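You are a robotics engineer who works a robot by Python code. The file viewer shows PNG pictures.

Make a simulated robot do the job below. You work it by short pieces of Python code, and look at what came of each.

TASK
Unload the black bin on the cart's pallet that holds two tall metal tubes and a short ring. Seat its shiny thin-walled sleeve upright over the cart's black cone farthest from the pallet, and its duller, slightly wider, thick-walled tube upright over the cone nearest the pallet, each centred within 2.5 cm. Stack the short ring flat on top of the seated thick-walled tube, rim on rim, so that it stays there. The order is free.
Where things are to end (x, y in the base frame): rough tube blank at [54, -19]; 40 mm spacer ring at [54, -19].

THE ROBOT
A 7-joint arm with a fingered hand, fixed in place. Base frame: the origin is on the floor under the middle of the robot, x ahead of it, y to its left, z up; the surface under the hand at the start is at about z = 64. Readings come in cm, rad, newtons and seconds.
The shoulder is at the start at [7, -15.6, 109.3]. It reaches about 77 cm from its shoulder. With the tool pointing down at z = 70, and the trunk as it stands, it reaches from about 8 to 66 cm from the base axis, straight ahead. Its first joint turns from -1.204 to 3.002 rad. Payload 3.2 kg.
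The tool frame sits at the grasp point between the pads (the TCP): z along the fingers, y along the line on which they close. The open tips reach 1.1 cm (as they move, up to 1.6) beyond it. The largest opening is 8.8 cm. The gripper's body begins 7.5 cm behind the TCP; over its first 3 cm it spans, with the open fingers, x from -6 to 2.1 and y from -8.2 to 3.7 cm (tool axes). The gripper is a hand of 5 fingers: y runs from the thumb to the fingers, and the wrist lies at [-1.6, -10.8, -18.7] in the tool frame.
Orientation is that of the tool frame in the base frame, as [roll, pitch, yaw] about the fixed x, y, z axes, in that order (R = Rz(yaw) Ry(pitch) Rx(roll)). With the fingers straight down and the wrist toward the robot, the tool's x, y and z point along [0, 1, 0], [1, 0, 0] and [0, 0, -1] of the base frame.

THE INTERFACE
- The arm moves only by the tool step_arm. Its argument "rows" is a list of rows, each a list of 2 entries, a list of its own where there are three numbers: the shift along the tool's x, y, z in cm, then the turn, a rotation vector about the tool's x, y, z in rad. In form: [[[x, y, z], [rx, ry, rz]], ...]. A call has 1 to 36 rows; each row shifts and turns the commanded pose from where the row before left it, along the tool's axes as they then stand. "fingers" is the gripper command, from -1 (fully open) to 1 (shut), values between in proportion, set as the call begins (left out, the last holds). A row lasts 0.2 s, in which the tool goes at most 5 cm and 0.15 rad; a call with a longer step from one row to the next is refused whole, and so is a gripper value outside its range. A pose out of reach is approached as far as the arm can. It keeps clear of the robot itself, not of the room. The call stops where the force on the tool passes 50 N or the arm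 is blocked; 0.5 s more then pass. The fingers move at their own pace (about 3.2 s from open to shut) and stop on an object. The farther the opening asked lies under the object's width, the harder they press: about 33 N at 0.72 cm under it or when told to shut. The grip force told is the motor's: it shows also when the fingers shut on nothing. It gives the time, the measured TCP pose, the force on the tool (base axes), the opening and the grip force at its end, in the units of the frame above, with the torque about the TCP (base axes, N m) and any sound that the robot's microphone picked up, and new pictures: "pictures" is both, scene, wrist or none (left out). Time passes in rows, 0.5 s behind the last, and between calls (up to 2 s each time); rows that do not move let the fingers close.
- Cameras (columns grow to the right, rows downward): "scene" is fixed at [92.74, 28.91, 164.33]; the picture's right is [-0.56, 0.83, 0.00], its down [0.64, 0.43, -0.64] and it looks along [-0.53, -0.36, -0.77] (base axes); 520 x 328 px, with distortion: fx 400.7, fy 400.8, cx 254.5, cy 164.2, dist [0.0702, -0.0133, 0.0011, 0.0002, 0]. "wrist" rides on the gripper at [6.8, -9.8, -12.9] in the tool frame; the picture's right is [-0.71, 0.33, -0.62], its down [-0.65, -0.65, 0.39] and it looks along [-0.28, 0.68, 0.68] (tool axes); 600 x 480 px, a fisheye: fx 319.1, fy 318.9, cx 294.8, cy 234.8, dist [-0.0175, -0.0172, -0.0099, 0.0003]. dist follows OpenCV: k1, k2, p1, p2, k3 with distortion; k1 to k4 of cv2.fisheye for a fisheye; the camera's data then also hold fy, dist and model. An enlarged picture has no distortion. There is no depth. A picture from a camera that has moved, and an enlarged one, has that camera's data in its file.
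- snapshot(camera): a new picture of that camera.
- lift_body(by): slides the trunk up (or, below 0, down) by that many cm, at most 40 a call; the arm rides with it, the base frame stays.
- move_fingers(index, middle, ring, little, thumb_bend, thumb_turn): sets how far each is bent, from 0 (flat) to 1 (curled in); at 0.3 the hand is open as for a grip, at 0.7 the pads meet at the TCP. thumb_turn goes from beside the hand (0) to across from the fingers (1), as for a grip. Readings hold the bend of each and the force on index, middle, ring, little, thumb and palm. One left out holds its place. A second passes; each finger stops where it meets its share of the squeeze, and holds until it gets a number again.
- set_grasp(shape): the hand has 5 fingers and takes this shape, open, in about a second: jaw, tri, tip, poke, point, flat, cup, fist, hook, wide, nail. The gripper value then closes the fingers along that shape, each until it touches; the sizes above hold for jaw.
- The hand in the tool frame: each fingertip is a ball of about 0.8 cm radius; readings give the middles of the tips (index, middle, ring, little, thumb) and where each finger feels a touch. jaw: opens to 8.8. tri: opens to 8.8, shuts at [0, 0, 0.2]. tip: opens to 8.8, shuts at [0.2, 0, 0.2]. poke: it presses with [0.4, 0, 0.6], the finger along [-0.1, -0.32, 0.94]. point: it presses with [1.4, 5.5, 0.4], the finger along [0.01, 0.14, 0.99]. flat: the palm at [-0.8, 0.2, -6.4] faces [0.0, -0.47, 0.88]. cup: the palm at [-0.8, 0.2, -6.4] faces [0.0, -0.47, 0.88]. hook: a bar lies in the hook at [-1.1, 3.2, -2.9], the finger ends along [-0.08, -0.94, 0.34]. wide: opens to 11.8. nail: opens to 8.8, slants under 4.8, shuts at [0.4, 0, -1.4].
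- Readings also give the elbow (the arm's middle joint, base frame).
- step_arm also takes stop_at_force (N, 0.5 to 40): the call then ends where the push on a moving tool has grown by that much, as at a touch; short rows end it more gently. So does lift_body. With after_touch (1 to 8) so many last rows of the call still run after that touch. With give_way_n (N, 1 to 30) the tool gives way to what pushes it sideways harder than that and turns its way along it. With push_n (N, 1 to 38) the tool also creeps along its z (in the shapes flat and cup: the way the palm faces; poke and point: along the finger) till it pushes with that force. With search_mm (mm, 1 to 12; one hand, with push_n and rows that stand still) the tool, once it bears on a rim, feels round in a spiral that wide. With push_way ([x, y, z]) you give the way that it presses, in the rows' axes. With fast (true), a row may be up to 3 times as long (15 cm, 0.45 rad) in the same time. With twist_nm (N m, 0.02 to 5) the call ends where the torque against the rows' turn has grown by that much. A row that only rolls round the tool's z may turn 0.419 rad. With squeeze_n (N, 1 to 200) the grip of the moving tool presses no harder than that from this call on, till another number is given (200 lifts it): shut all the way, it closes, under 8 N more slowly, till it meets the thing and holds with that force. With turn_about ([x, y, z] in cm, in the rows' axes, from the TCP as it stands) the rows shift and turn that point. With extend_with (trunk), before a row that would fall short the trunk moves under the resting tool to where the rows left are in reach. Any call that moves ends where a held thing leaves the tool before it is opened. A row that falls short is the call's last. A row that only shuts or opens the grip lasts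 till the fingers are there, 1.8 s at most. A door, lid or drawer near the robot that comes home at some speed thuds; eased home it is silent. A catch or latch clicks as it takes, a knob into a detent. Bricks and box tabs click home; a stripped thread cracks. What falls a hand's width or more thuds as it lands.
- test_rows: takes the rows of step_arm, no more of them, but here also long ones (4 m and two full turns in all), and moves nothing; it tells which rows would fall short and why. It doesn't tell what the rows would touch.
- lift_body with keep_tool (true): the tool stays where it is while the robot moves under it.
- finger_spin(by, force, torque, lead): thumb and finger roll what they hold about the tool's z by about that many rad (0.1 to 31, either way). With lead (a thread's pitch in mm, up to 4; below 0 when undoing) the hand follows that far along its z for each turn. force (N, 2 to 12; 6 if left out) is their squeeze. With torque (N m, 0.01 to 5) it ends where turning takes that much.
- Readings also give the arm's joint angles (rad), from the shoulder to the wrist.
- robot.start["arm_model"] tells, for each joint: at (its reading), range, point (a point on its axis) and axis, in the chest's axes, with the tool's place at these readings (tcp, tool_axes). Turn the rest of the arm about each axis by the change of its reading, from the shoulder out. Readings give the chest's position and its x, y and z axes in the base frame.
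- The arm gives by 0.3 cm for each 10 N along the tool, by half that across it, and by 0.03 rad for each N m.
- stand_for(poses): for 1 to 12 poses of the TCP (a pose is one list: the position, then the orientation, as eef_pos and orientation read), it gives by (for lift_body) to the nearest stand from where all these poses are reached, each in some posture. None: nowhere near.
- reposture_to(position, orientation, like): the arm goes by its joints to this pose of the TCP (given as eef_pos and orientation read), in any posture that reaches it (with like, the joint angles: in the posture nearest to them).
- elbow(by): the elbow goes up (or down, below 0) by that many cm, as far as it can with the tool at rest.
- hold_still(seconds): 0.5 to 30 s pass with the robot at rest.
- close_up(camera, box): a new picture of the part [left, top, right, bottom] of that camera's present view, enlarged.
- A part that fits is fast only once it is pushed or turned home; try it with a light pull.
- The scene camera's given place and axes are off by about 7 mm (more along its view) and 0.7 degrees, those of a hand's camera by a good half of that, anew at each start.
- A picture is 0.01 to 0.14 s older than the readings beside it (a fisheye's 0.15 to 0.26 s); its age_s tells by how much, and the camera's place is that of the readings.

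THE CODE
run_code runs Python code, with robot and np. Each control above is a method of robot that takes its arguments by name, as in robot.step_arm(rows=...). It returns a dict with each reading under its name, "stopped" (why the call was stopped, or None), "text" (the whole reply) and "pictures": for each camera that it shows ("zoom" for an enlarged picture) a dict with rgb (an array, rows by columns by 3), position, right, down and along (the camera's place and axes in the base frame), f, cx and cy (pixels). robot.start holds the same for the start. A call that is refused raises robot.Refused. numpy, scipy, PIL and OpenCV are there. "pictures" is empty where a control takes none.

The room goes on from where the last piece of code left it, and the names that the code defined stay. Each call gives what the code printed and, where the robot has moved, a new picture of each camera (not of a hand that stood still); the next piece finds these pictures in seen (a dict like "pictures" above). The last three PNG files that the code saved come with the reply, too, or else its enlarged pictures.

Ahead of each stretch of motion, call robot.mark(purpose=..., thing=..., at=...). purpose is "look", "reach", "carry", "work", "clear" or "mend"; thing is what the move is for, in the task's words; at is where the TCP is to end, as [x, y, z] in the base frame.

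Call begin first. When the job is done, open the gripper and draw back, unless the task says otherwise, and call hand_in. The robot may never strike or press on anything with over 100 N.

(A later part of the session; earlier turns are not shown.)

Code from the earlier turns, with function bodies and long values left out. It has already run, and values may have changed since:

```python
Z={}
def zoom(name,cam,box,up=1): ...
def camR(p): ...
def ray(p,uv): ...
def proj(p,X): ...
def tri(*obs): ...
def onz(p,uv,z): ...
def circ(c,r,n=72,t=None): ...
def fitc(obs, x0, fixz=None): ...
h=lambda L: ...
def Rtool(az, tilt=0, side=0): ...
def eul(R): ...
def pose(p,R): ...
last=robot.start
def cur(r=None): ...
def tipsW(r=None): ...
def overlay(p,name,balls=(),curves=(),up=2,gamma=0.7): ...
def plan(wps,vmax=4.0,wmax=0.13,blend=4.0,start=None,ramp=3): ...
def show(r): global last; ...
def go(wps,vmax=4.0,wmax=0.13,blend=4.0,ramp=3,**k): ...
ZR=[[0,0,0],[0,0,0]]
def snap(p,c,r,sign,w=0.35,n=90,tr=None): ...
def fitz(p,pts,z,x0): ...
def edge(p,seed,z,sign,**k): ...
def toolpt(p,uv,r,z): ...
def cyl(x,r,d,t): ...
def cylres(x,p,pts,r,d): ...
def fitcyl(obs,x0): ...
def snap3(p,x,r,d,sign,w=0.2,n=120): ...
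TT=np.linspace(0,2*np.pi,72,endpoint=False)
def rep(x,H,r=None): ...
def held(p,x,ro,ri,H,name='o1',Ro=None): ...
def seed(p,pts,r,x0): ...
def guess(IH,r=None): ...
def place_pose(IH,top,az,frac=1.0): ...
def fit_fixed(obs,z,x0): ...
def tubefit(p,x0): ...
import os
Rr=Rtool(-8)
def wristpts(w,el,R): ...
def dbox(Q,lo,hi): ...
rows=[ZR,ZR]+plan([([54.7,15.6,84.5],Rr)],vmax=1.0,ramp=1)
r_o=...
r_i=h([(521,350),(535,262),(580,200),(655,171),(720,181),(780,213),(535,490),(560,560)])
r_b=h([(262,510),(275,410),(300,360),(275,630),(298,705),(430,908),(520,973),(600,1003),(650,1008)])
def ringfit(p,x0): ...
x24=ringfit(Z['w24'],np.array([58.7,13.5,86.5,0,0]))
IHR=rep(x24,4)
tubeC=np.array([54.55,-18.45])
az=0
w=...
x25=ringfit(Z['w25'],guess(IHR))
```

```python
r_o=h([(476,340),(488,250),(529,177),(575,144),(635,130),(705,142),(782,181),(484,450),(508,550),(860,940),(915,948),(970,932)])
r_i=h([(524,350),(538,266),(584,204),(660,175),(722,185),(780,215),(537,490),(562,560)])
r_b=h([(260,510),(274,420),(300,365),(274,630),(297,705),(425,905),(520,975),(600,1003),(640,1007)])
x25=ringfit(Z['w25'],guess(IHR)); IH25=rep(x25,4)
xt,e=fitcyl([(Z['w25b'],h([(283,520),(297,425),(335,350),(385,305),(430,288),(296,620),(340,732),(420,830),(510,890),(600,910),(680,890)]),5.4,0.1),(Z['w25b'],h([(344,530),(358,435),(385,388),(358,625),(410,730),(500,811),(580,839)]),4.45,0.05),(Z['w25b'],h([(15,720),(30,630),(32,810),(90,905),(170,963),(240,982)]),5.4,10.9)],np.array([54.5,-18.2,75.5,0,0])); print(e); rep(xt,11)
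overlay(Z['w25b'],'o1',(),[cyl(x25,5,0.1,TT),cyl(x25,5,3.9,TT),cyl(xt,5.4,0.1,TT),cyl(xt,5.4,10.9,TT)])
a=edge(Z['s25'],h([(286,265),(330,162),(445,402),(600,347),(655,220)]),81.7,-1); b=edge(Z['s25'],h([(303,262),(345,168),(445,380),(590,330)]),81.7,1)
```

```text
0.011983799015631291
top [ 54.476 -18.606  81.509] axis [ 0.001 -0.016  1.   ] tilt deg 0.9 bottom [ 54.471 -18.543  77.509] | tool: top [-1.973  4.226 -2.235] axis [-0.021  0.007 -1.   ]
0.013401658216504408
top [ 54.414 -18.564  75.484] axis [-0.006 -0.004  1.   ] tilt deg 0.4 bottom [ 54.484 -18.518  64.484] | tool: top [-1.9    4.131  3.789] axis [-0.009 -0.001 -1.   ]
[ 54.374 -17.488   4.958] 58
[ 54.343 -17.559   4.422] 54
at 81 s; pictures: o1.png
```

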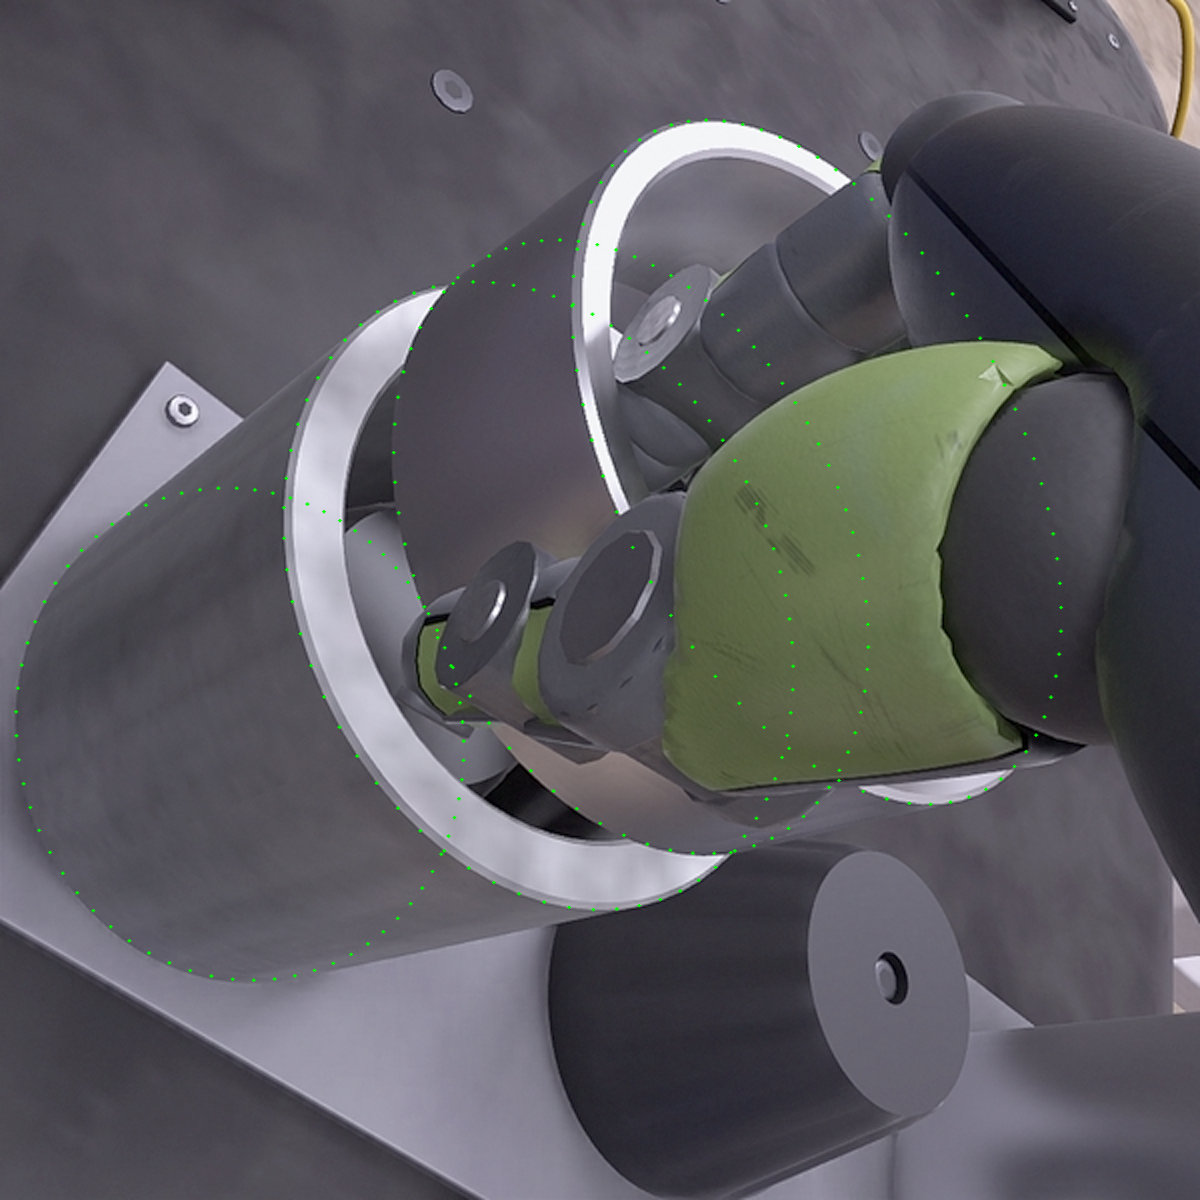

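```python
P,Rp=cur()
r=go([(P+[-0.05,0,-2.6],Rp)],vmax=0.2,ramp=0,stop_at_force=3)
V26=dict(last)
zoom('w26','wrist',[180,150,420,390]); overlay(Z['w26'],'o2',gamma=0.7)
zoom('s26','scene',[155,175,230,245],2)
```

```text
14 rows
clock: 84.1
eef_pos: [50.62, -16.79, 77.16]
orientation: [3.134, 0.006, 1.57]
wrist_force: [-0.4, 1.0, -0.2]
moment: [0.01, 0.04, 0.02]
gripper_width: 0.69
finger_force: 12.8
shape: fingers
bend: [0.68, 0.74, 0.74, 0.47, 0.69, 0.97]
finger forces: [7.6, 3.7, 2.4, 0.0, 12.1, 0.0]
fingertips: [[0.93, 1.27, 0.12], [-0.99, 0.39, -0.41], [-2.89, 0.39, -0.6], [-4.51, 3.28, -1.42], [0.75, -0.92, 0.28]]
touch: [[1.31, 0.94, 0.02], [-0.76, -0.16, -0.4], [-3.14, -0.2, -0.62], -, [0.35, -0.42, 0.31]]
joint angles: [1.546, 0.974, 0.909, 1.801, -2.644, -0.677, 1.534]
elbow: [22.58, -34.8, 114.62]
joints allow a turn about the tool's z of: [2.443, -2.094]
trunk travel left (down, up): [-79.3, 4.7]
chest position: [0.11, -0.21, 116.73]
chest axes: [[1.0, 0.0, -0.0007], [0.0, 1.0, 0.0014], [0.0007, -0.0014, 1.0]]
stopped in row 14: the force on the tool changed by as much as was asked; the commanded pose now lies on the row's line, as far along as the tool got
w26 2.15 times; it has an f, cx and cy of its own {'position': array([40.59, -9.89, 89.8 ]), 'right': array([ 0.326, -0.705,  0.63 ]), 'down': array([-0.652, -0.65 , -0.39 ]), 'along': array([ 0.685, -0.283, -0.671]), 'f': 685.2, 'cx': 285.1, 'cy': 203.8, 'age_s': 0.219, 'rgb': (600, 600, 3)}
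s26 4.69 times; it has an f, cx and cy of its own {'position': array([ 92.74,  28.91, 164.33]), 'right': array([-0.562,  0.827,  0.   ]), 'down': array([ 0.638,  0.434, -0.636]), 'along': array([-0.526, -0.357, -0.772]), 'f': 1880.6, 'cx': 549.8, 'cy': -50.3, 'age_s': 0.122, 'rgb': (327, 520, 3)}
at 84 s; pictures: scene, wrist, w26.png, o2.png, s26.png
```

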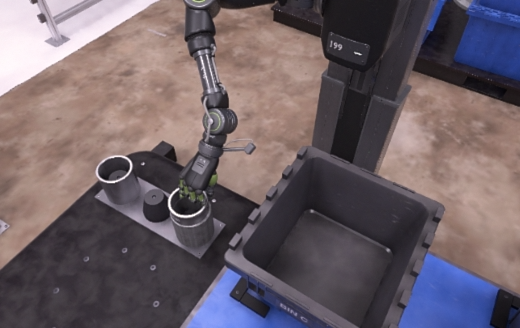

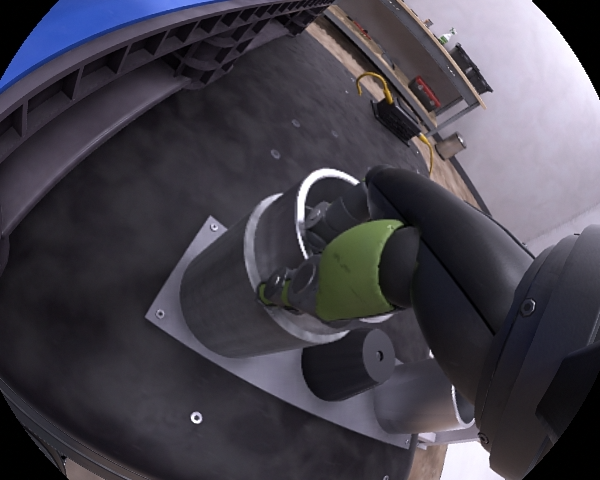

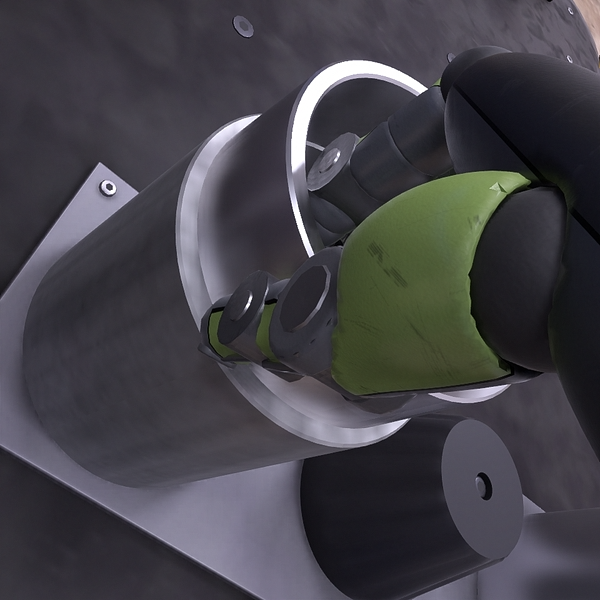

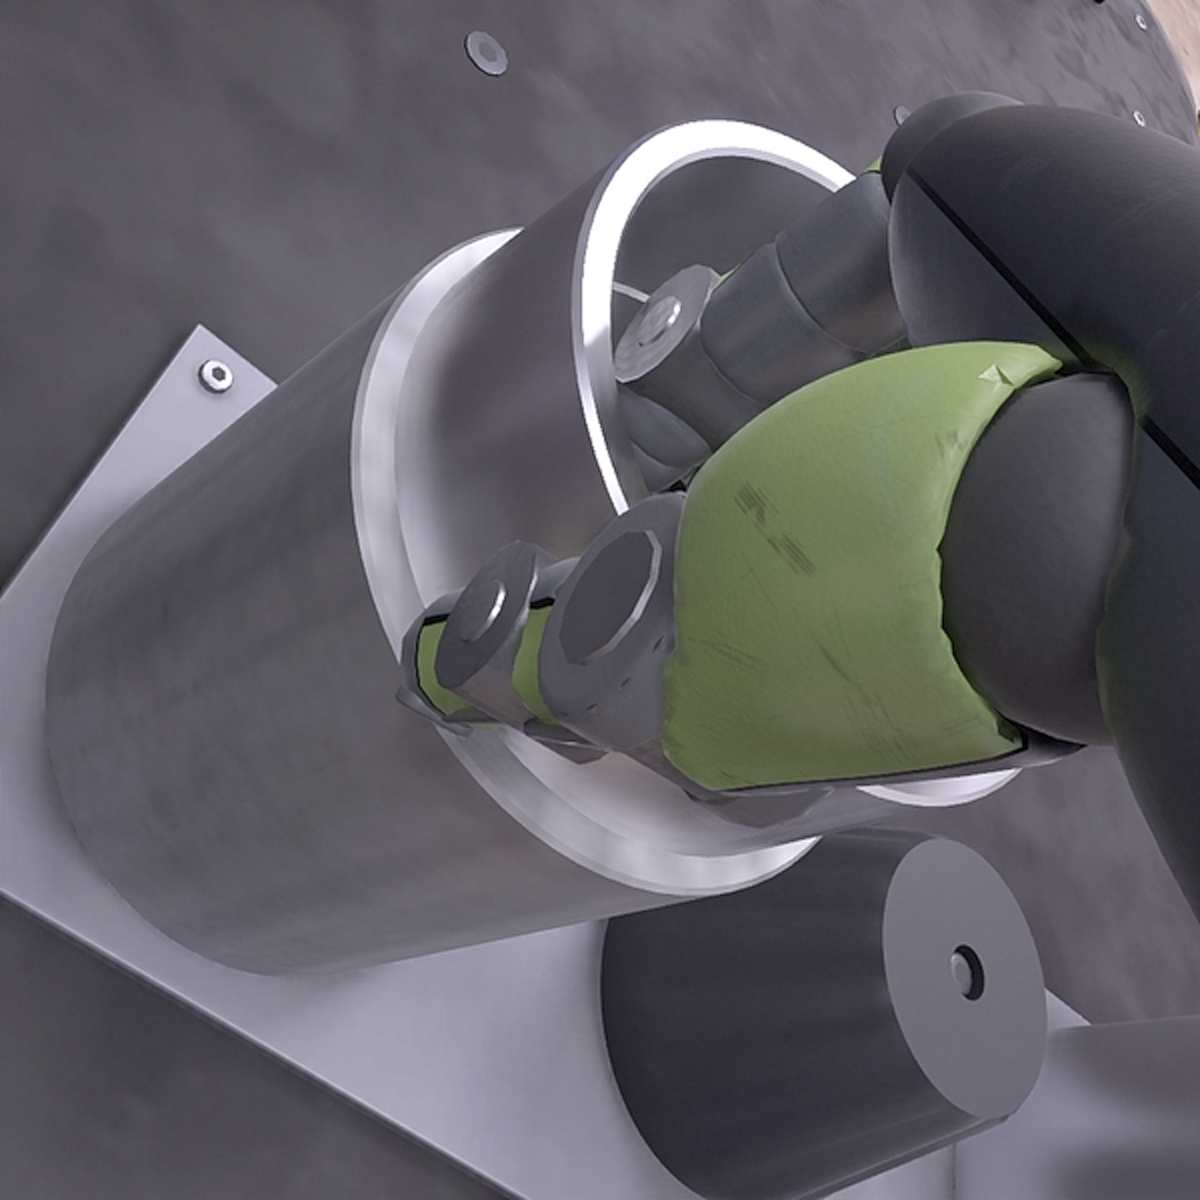

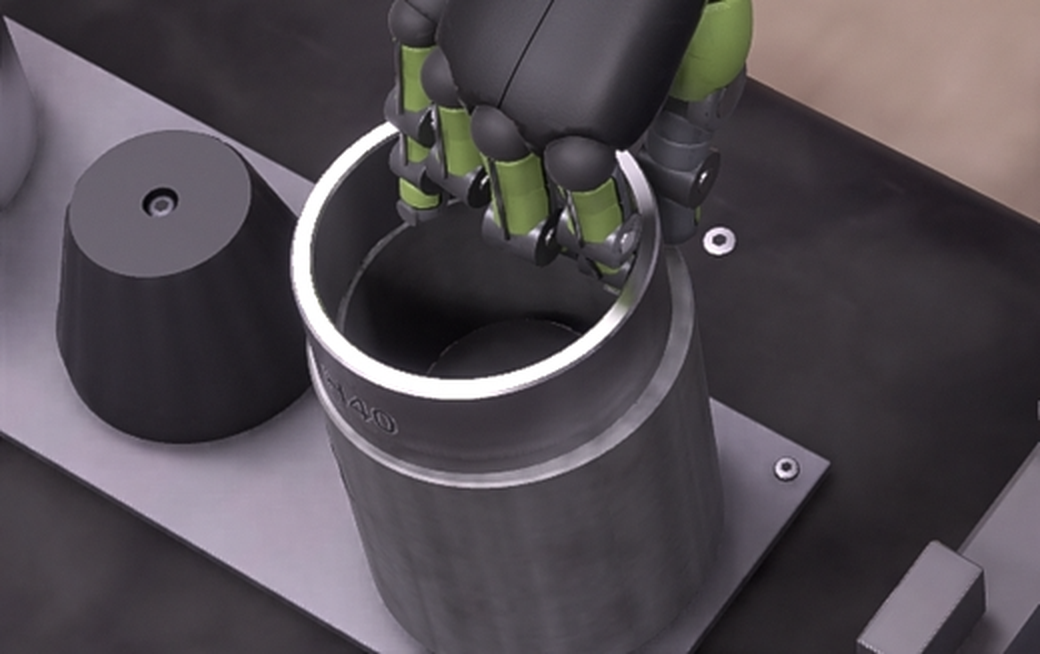

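```python
robot.mark(purpose='clear',thing='short ring',at=[45,-18,96])
show(robot.move_fingers(index=0.56,middle=0.58,ring=0.58,thumb_bend=0.5))
zoom('w27','wrist',[180,150,420,390])
zoom('s27','scene',[155,175,230,245],2)
```

```text
clock: 86.1
eef_pos: [50.54, -16.72, 76.93]
orientation: [3.132, 0.005, 1.571]
wrist_force: [-0.3, -0.7, 0.0]
mean force: [-0.17, -0.01, -0.1]
moment: [-0.01, 0.03, -0.02]
gripper_width: 3.61
finger_force: 0.0
shape: fingers
bend: [0.58, 0.57, 0.58, 0.47, 0.53, 1.0]
finger forces: [0.0, 0.1, 0.1, 0.0, 0.0, 0.1]
fingertips: [[0.88, 1.97, 0.35], [-1.05, 2.18, 0.23], [-2.8, 2.21, 0.02], [-4.51, 3.28, -1.42], [0.01, -3.06, 0.21]]
joint angles: [1.543, 0.974, 0.911, 1.801, -2.649, -0.677, 1.538]
elbow: [22.91, -34.84, 114.54]
trunk travel left (down, up): [-79.3, 4.7]
chest position: [0.1, -0.21, 116.74]
chest axes: [[1.0, 0.0, -0.0007], [0.0, 1.0, 0.0014], [0.0007, -0.0014, 1.0]]
w27 2.15 times; it has an f, cx and cy of its own {'position': array([40.61, -9.78, 89.68]), 'right': array([ 0.327, -0.703,  0.631]), 'down': array([-0.651, -0.652, -0.389]), 'along': array([ 0.686, -0.284, -0.67 ]), 'f': 685.2, 'cx': 285.1, 'cy': 203.8, 'age_s': 0.212, 'rgb': (600, 600, 3)}
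s27 4.69 times; it has an f, cx and cy of its own {'position': array([ 92.74,  28.91, 164.33]), 'right': array([-0.562,  0.827,  0.   ]), 'down': array([ 0.638,  0.434, -0.636]), 'along': array([-0.526, -0.357, -0.772]), 'f': 1880.6, 'cx': 549.8, 'cy': -50.3, 'age_s': 0.115, 'rgb': (327, 520, 3)}
at 86 s; pictures: scene, wrist, w27.png, s27.png
```

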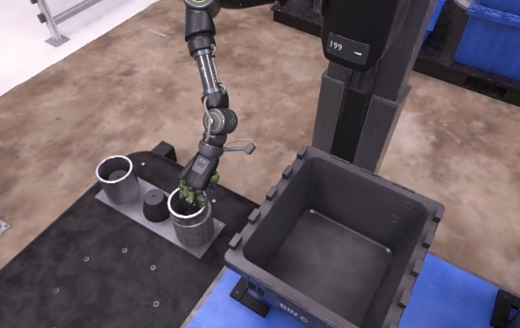

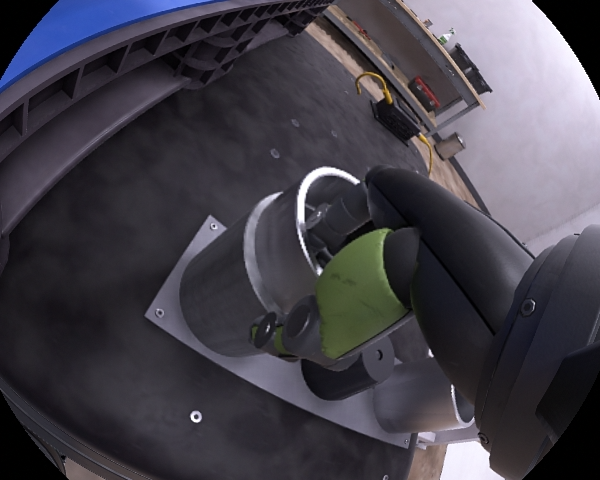

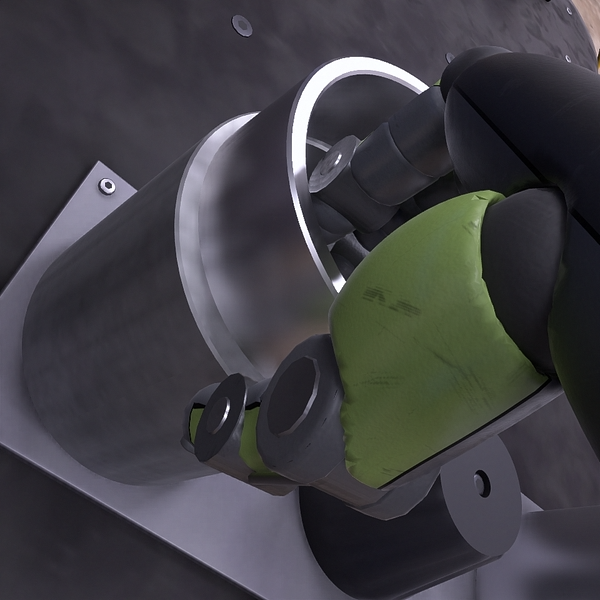

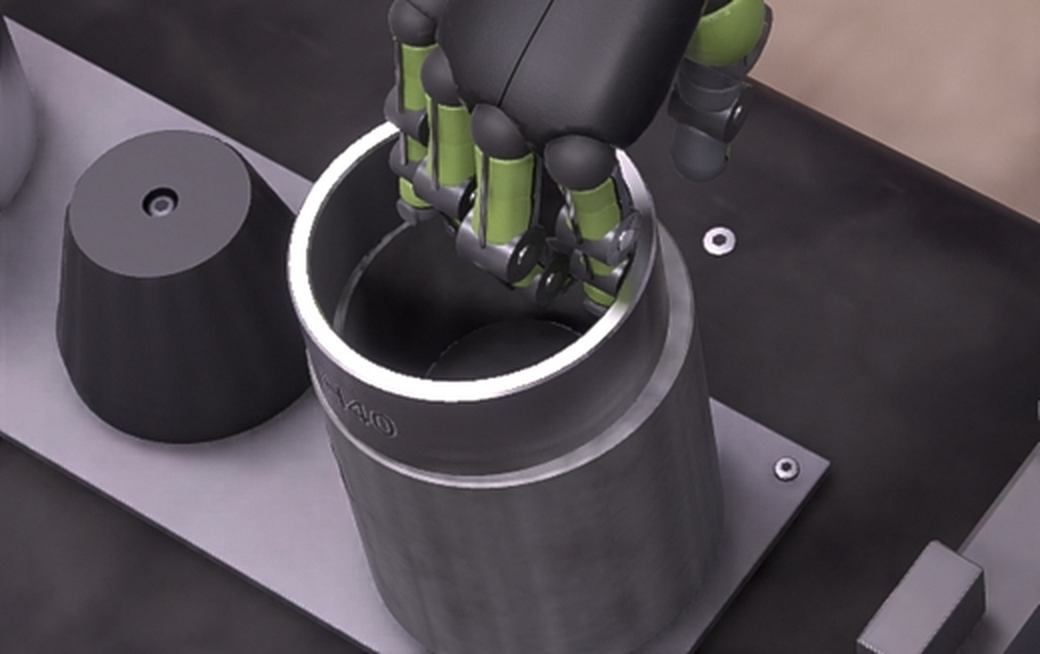

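```python
P,Rp=cur()
r=go([(P+[0,0,6],Rp)],vmax=2.2,ramp=1)
r=go([([45,-18,96],Rp)],vmax=3,ramp=2,fingers=-1)
show(robot.hold_still(seconds=2))
zoom('w28','wrist',[110,200,400,480])
zoom('s28','scene',[150,180,235,262],2)
zoom('s28b','scene',[80,145,240,270],2)
a=edge(Z['s28'],proj(Z['s28'],circ([54.5,-17.65,79.6],4.95,6)),79.6,-1); b=edge(Z['s28'],proj(Z['s28'],circ([54.5,-17.65,79.6],4.42,6)),79.6,1)
a=edge(Z['s28b'],proj(Z['s28b'],circ([55.8,-44.1,75.6],4.95,6)),75.6,-1)
```

```text
4 rows
clock: 87.2
eef_pos: [50.41, -16.67, 83.17]
orientation: [3.132, 0.005, 1.571]
wrist_force: [0.0, -0.7, 0.4]
moment: [-0.02, 0.02, 0.0]
gripper_width: 3.63
finger_force: 0.1
shape: fingers
bend: [0.58, 0.57, 0.58, 0.47, 0.53, 1.0]
finger forces: [0.0, 0.0, 0.0, 0.1, 0.0, 0.0]
fingertips: [[0.88, 1.97, 0.35], [-1.05, 2.18, 0.23], [-2.8, 2.21, 0.02], [-4.51, 3.28, -1.42], [0.01, -3.06, 0.21]]
joint angles: [1.733, 1.075, 0.895, 1.95, -2.468, -0.759, 1.374]
elbow: [21.01, -36.33, 117.18]
joints allow a turn about the tool's z of: [2.793, -0.349]
trunk travel left (down, up): [-79.3, 4.7]
chest position: [0.09, -0.21, 116.74]
chest axes: [[1.0, 0.0, -0.0006], [0.0, 1.0, 0.0014], [0.0006, -0.0014, 1.0]]
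7 rows
clock: 89.3
eef_pos: [44.91, -17.96, 95.88]
orientation: [3.132, 0.005, 1.571]
wrist_force: [0.1, 0.3, 0.3]
moment: [0.0, -0.01, -0.03]
gripper_width: 11.04
finger_force: 0.0
shape: wide
bend: [0.16, 0.21, 0.19, 0.09, 0.0, 0.96]
finger forces: [0.0, 0.1, 0.0, 0.0, 0.0, 0.0]
fingertips: [[0.84, 6.52, -0.9], [-0.9, 6.52, -0.57], [-2.83, 6.61, -1.07], [-4.86, 5.9, -2.93], [-0.03, -6.76, -0.42]]
joint angles: [2.098, 1.466, 0.949, 2.332, -2.152, -1.073, 1.021]
elbow: [12.04, -40.15, 118.15]
joints allow a turn about the tool's z of: [2.094, -3.665]
trunk travel left (down, up): [-79.3, 4.7]
chest position: [0.11, -0.22, 116.87]
chest axes: [[1.0, 0.0, -0.0004], [0.0, 1.0, 0.0015], [0.0004, -0.0015, 1.0]]
clock: 91.5
eef_pos: [44.92, -17.96, 95.87]
orientation: [3.132, 0.005, 1.571]
wrist_force: [0.4, -0.7, 0.9]
mean force: [0.06, -0.05, -0.08]
moment: [0.01, 0.0, 0.01]
gripper_width: 11.04
finger_force: 0.0
shape: wide
bend: [0.16, 0.21, 0.19, 0.08, 0.0, 0.96]
finger forces: [0.1, 0.0, 0.0, 0.0, 0.1, 0.0]
fingertips: [[0.84, 6.52, -0.9], [-0.9, 6.52, -0.57], [-2.83, 6.61, -1.07], [-4.81, 5.88, -3.04], [-0.03, -6.76, -0.42]]
joint angles: [2.098, 1.464, 0.949, 2.332, -2.152, -1.072, 1.021]
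elbow: [12.11, -40.04, 118.0]
trunk travel left (down, up): [-79.3, 4.7]
chest position: [0.11, -0.23, 116.87]
chest axes: [[1.0, 0.0, -0.0003], [0.0, 1.0, 0.0015], [0.0003, -0.0015, 1.0]]
w28 1.33 times; it has an f, cx and cy of its own {'position': array([ 34.95, -11.04, 108.44]), 'right': array([ 0.326, -0.703,  0.632]), 'down': array([-0.651, -0.652, -0.389]), 'along': array([ 0.685, -0.284, -0.67 ]), 'f': 424.9, 'cx': 405.6, 'cy': 57.1, 'age_s': 0.223, 'rgb': (600, 600, 3)}
s28 4.01 times; it has an f, cx and cy of its own {'position': array([ 92.74,  28.91, 164.33]), 'right': array([-0.562,  0.827,  0.   ]), 'down': array([ 0.638,  0.434, -0.636]), 'along': array([-0.526, -0.357, -0.772]), 'f': 1606.7, 'cx': 507.4, 'cy': -62.9, 'age_s': 0.118, 'rgb': (327, 520, 3)}
s28b 2.63 times; it has an f, cx and cy of its own {'position': array([ 92.74,  28.91, 164.33]), 'right': array([-0.562,  0.827,  0.   ]), 'down': array([ 0.638,  0.434, -0.636]), 'along': array([-0.526, -0.357, -0.772]), 'f': 1054.5, 'cx': 505.8, 'cy': 50.5, 'age_s': 0.127, 'rgb': (327, 520, 3)}
[ 54.574 -17.674   4.954] 76
[ 54.573 -17.657   4.387] 76
[ 55.801 -44.141   4.962] 74
at 94 s; pictures: scene, wrist, w28.png, s28.png, s28b.png
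```

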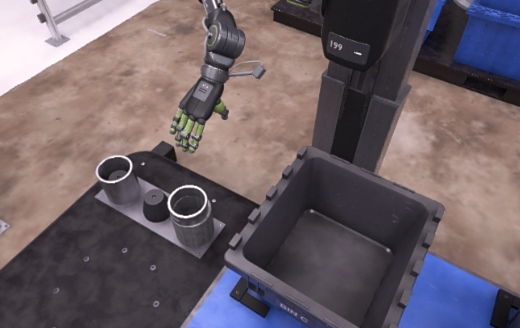

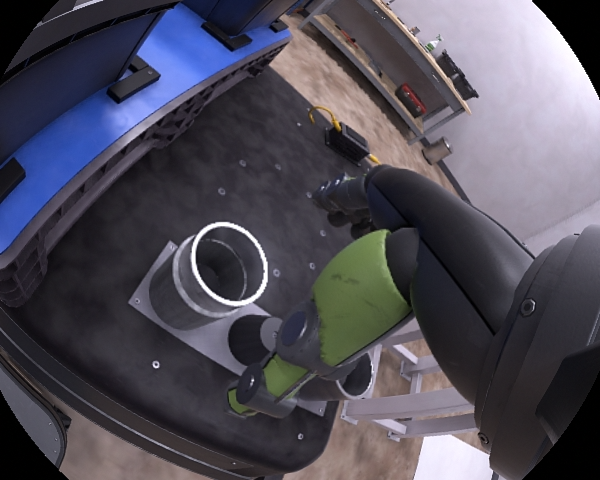

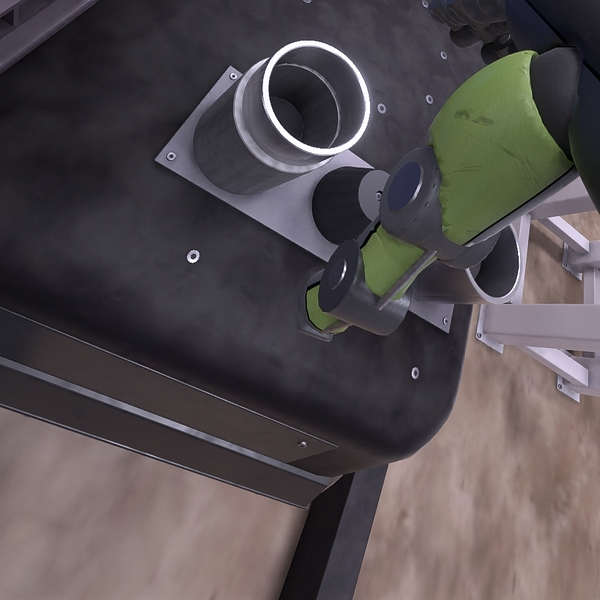

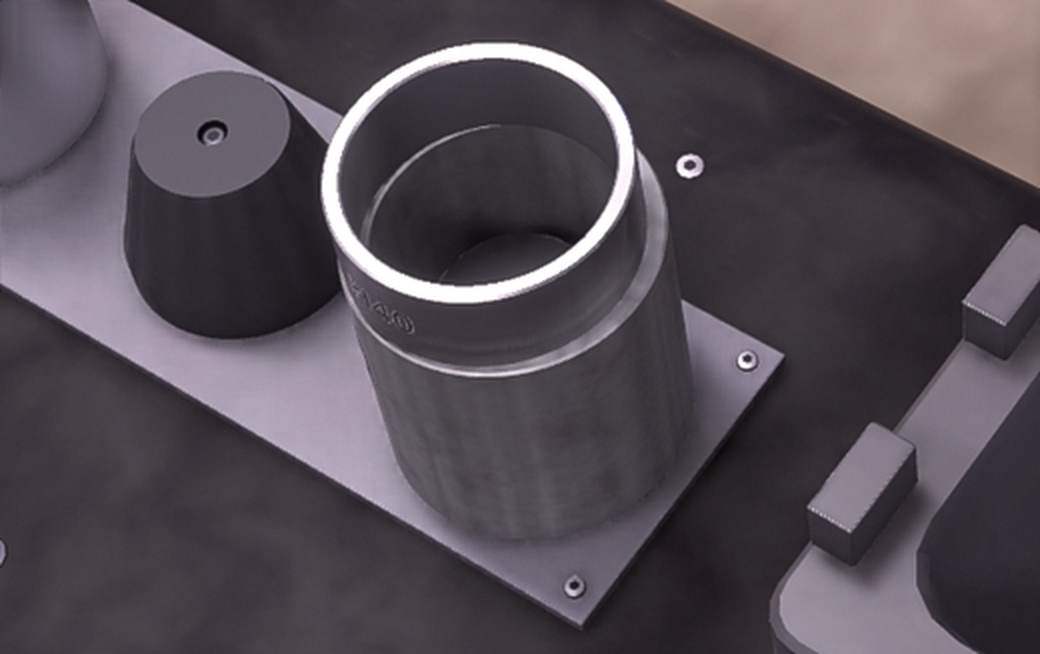

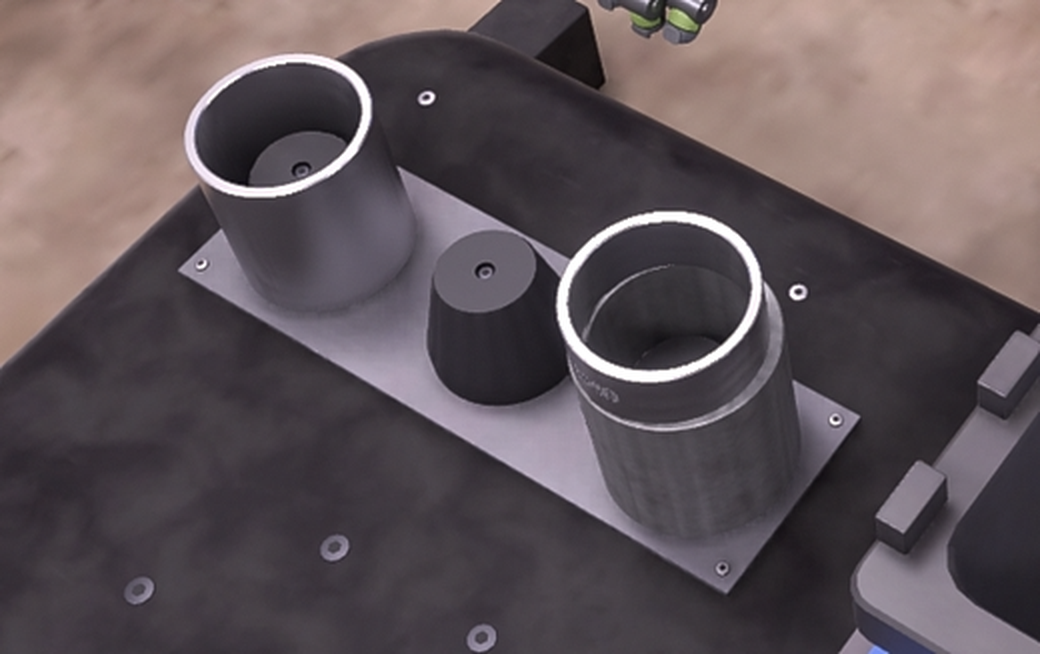

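Request:
hand_in()

```text
Handed in.
```

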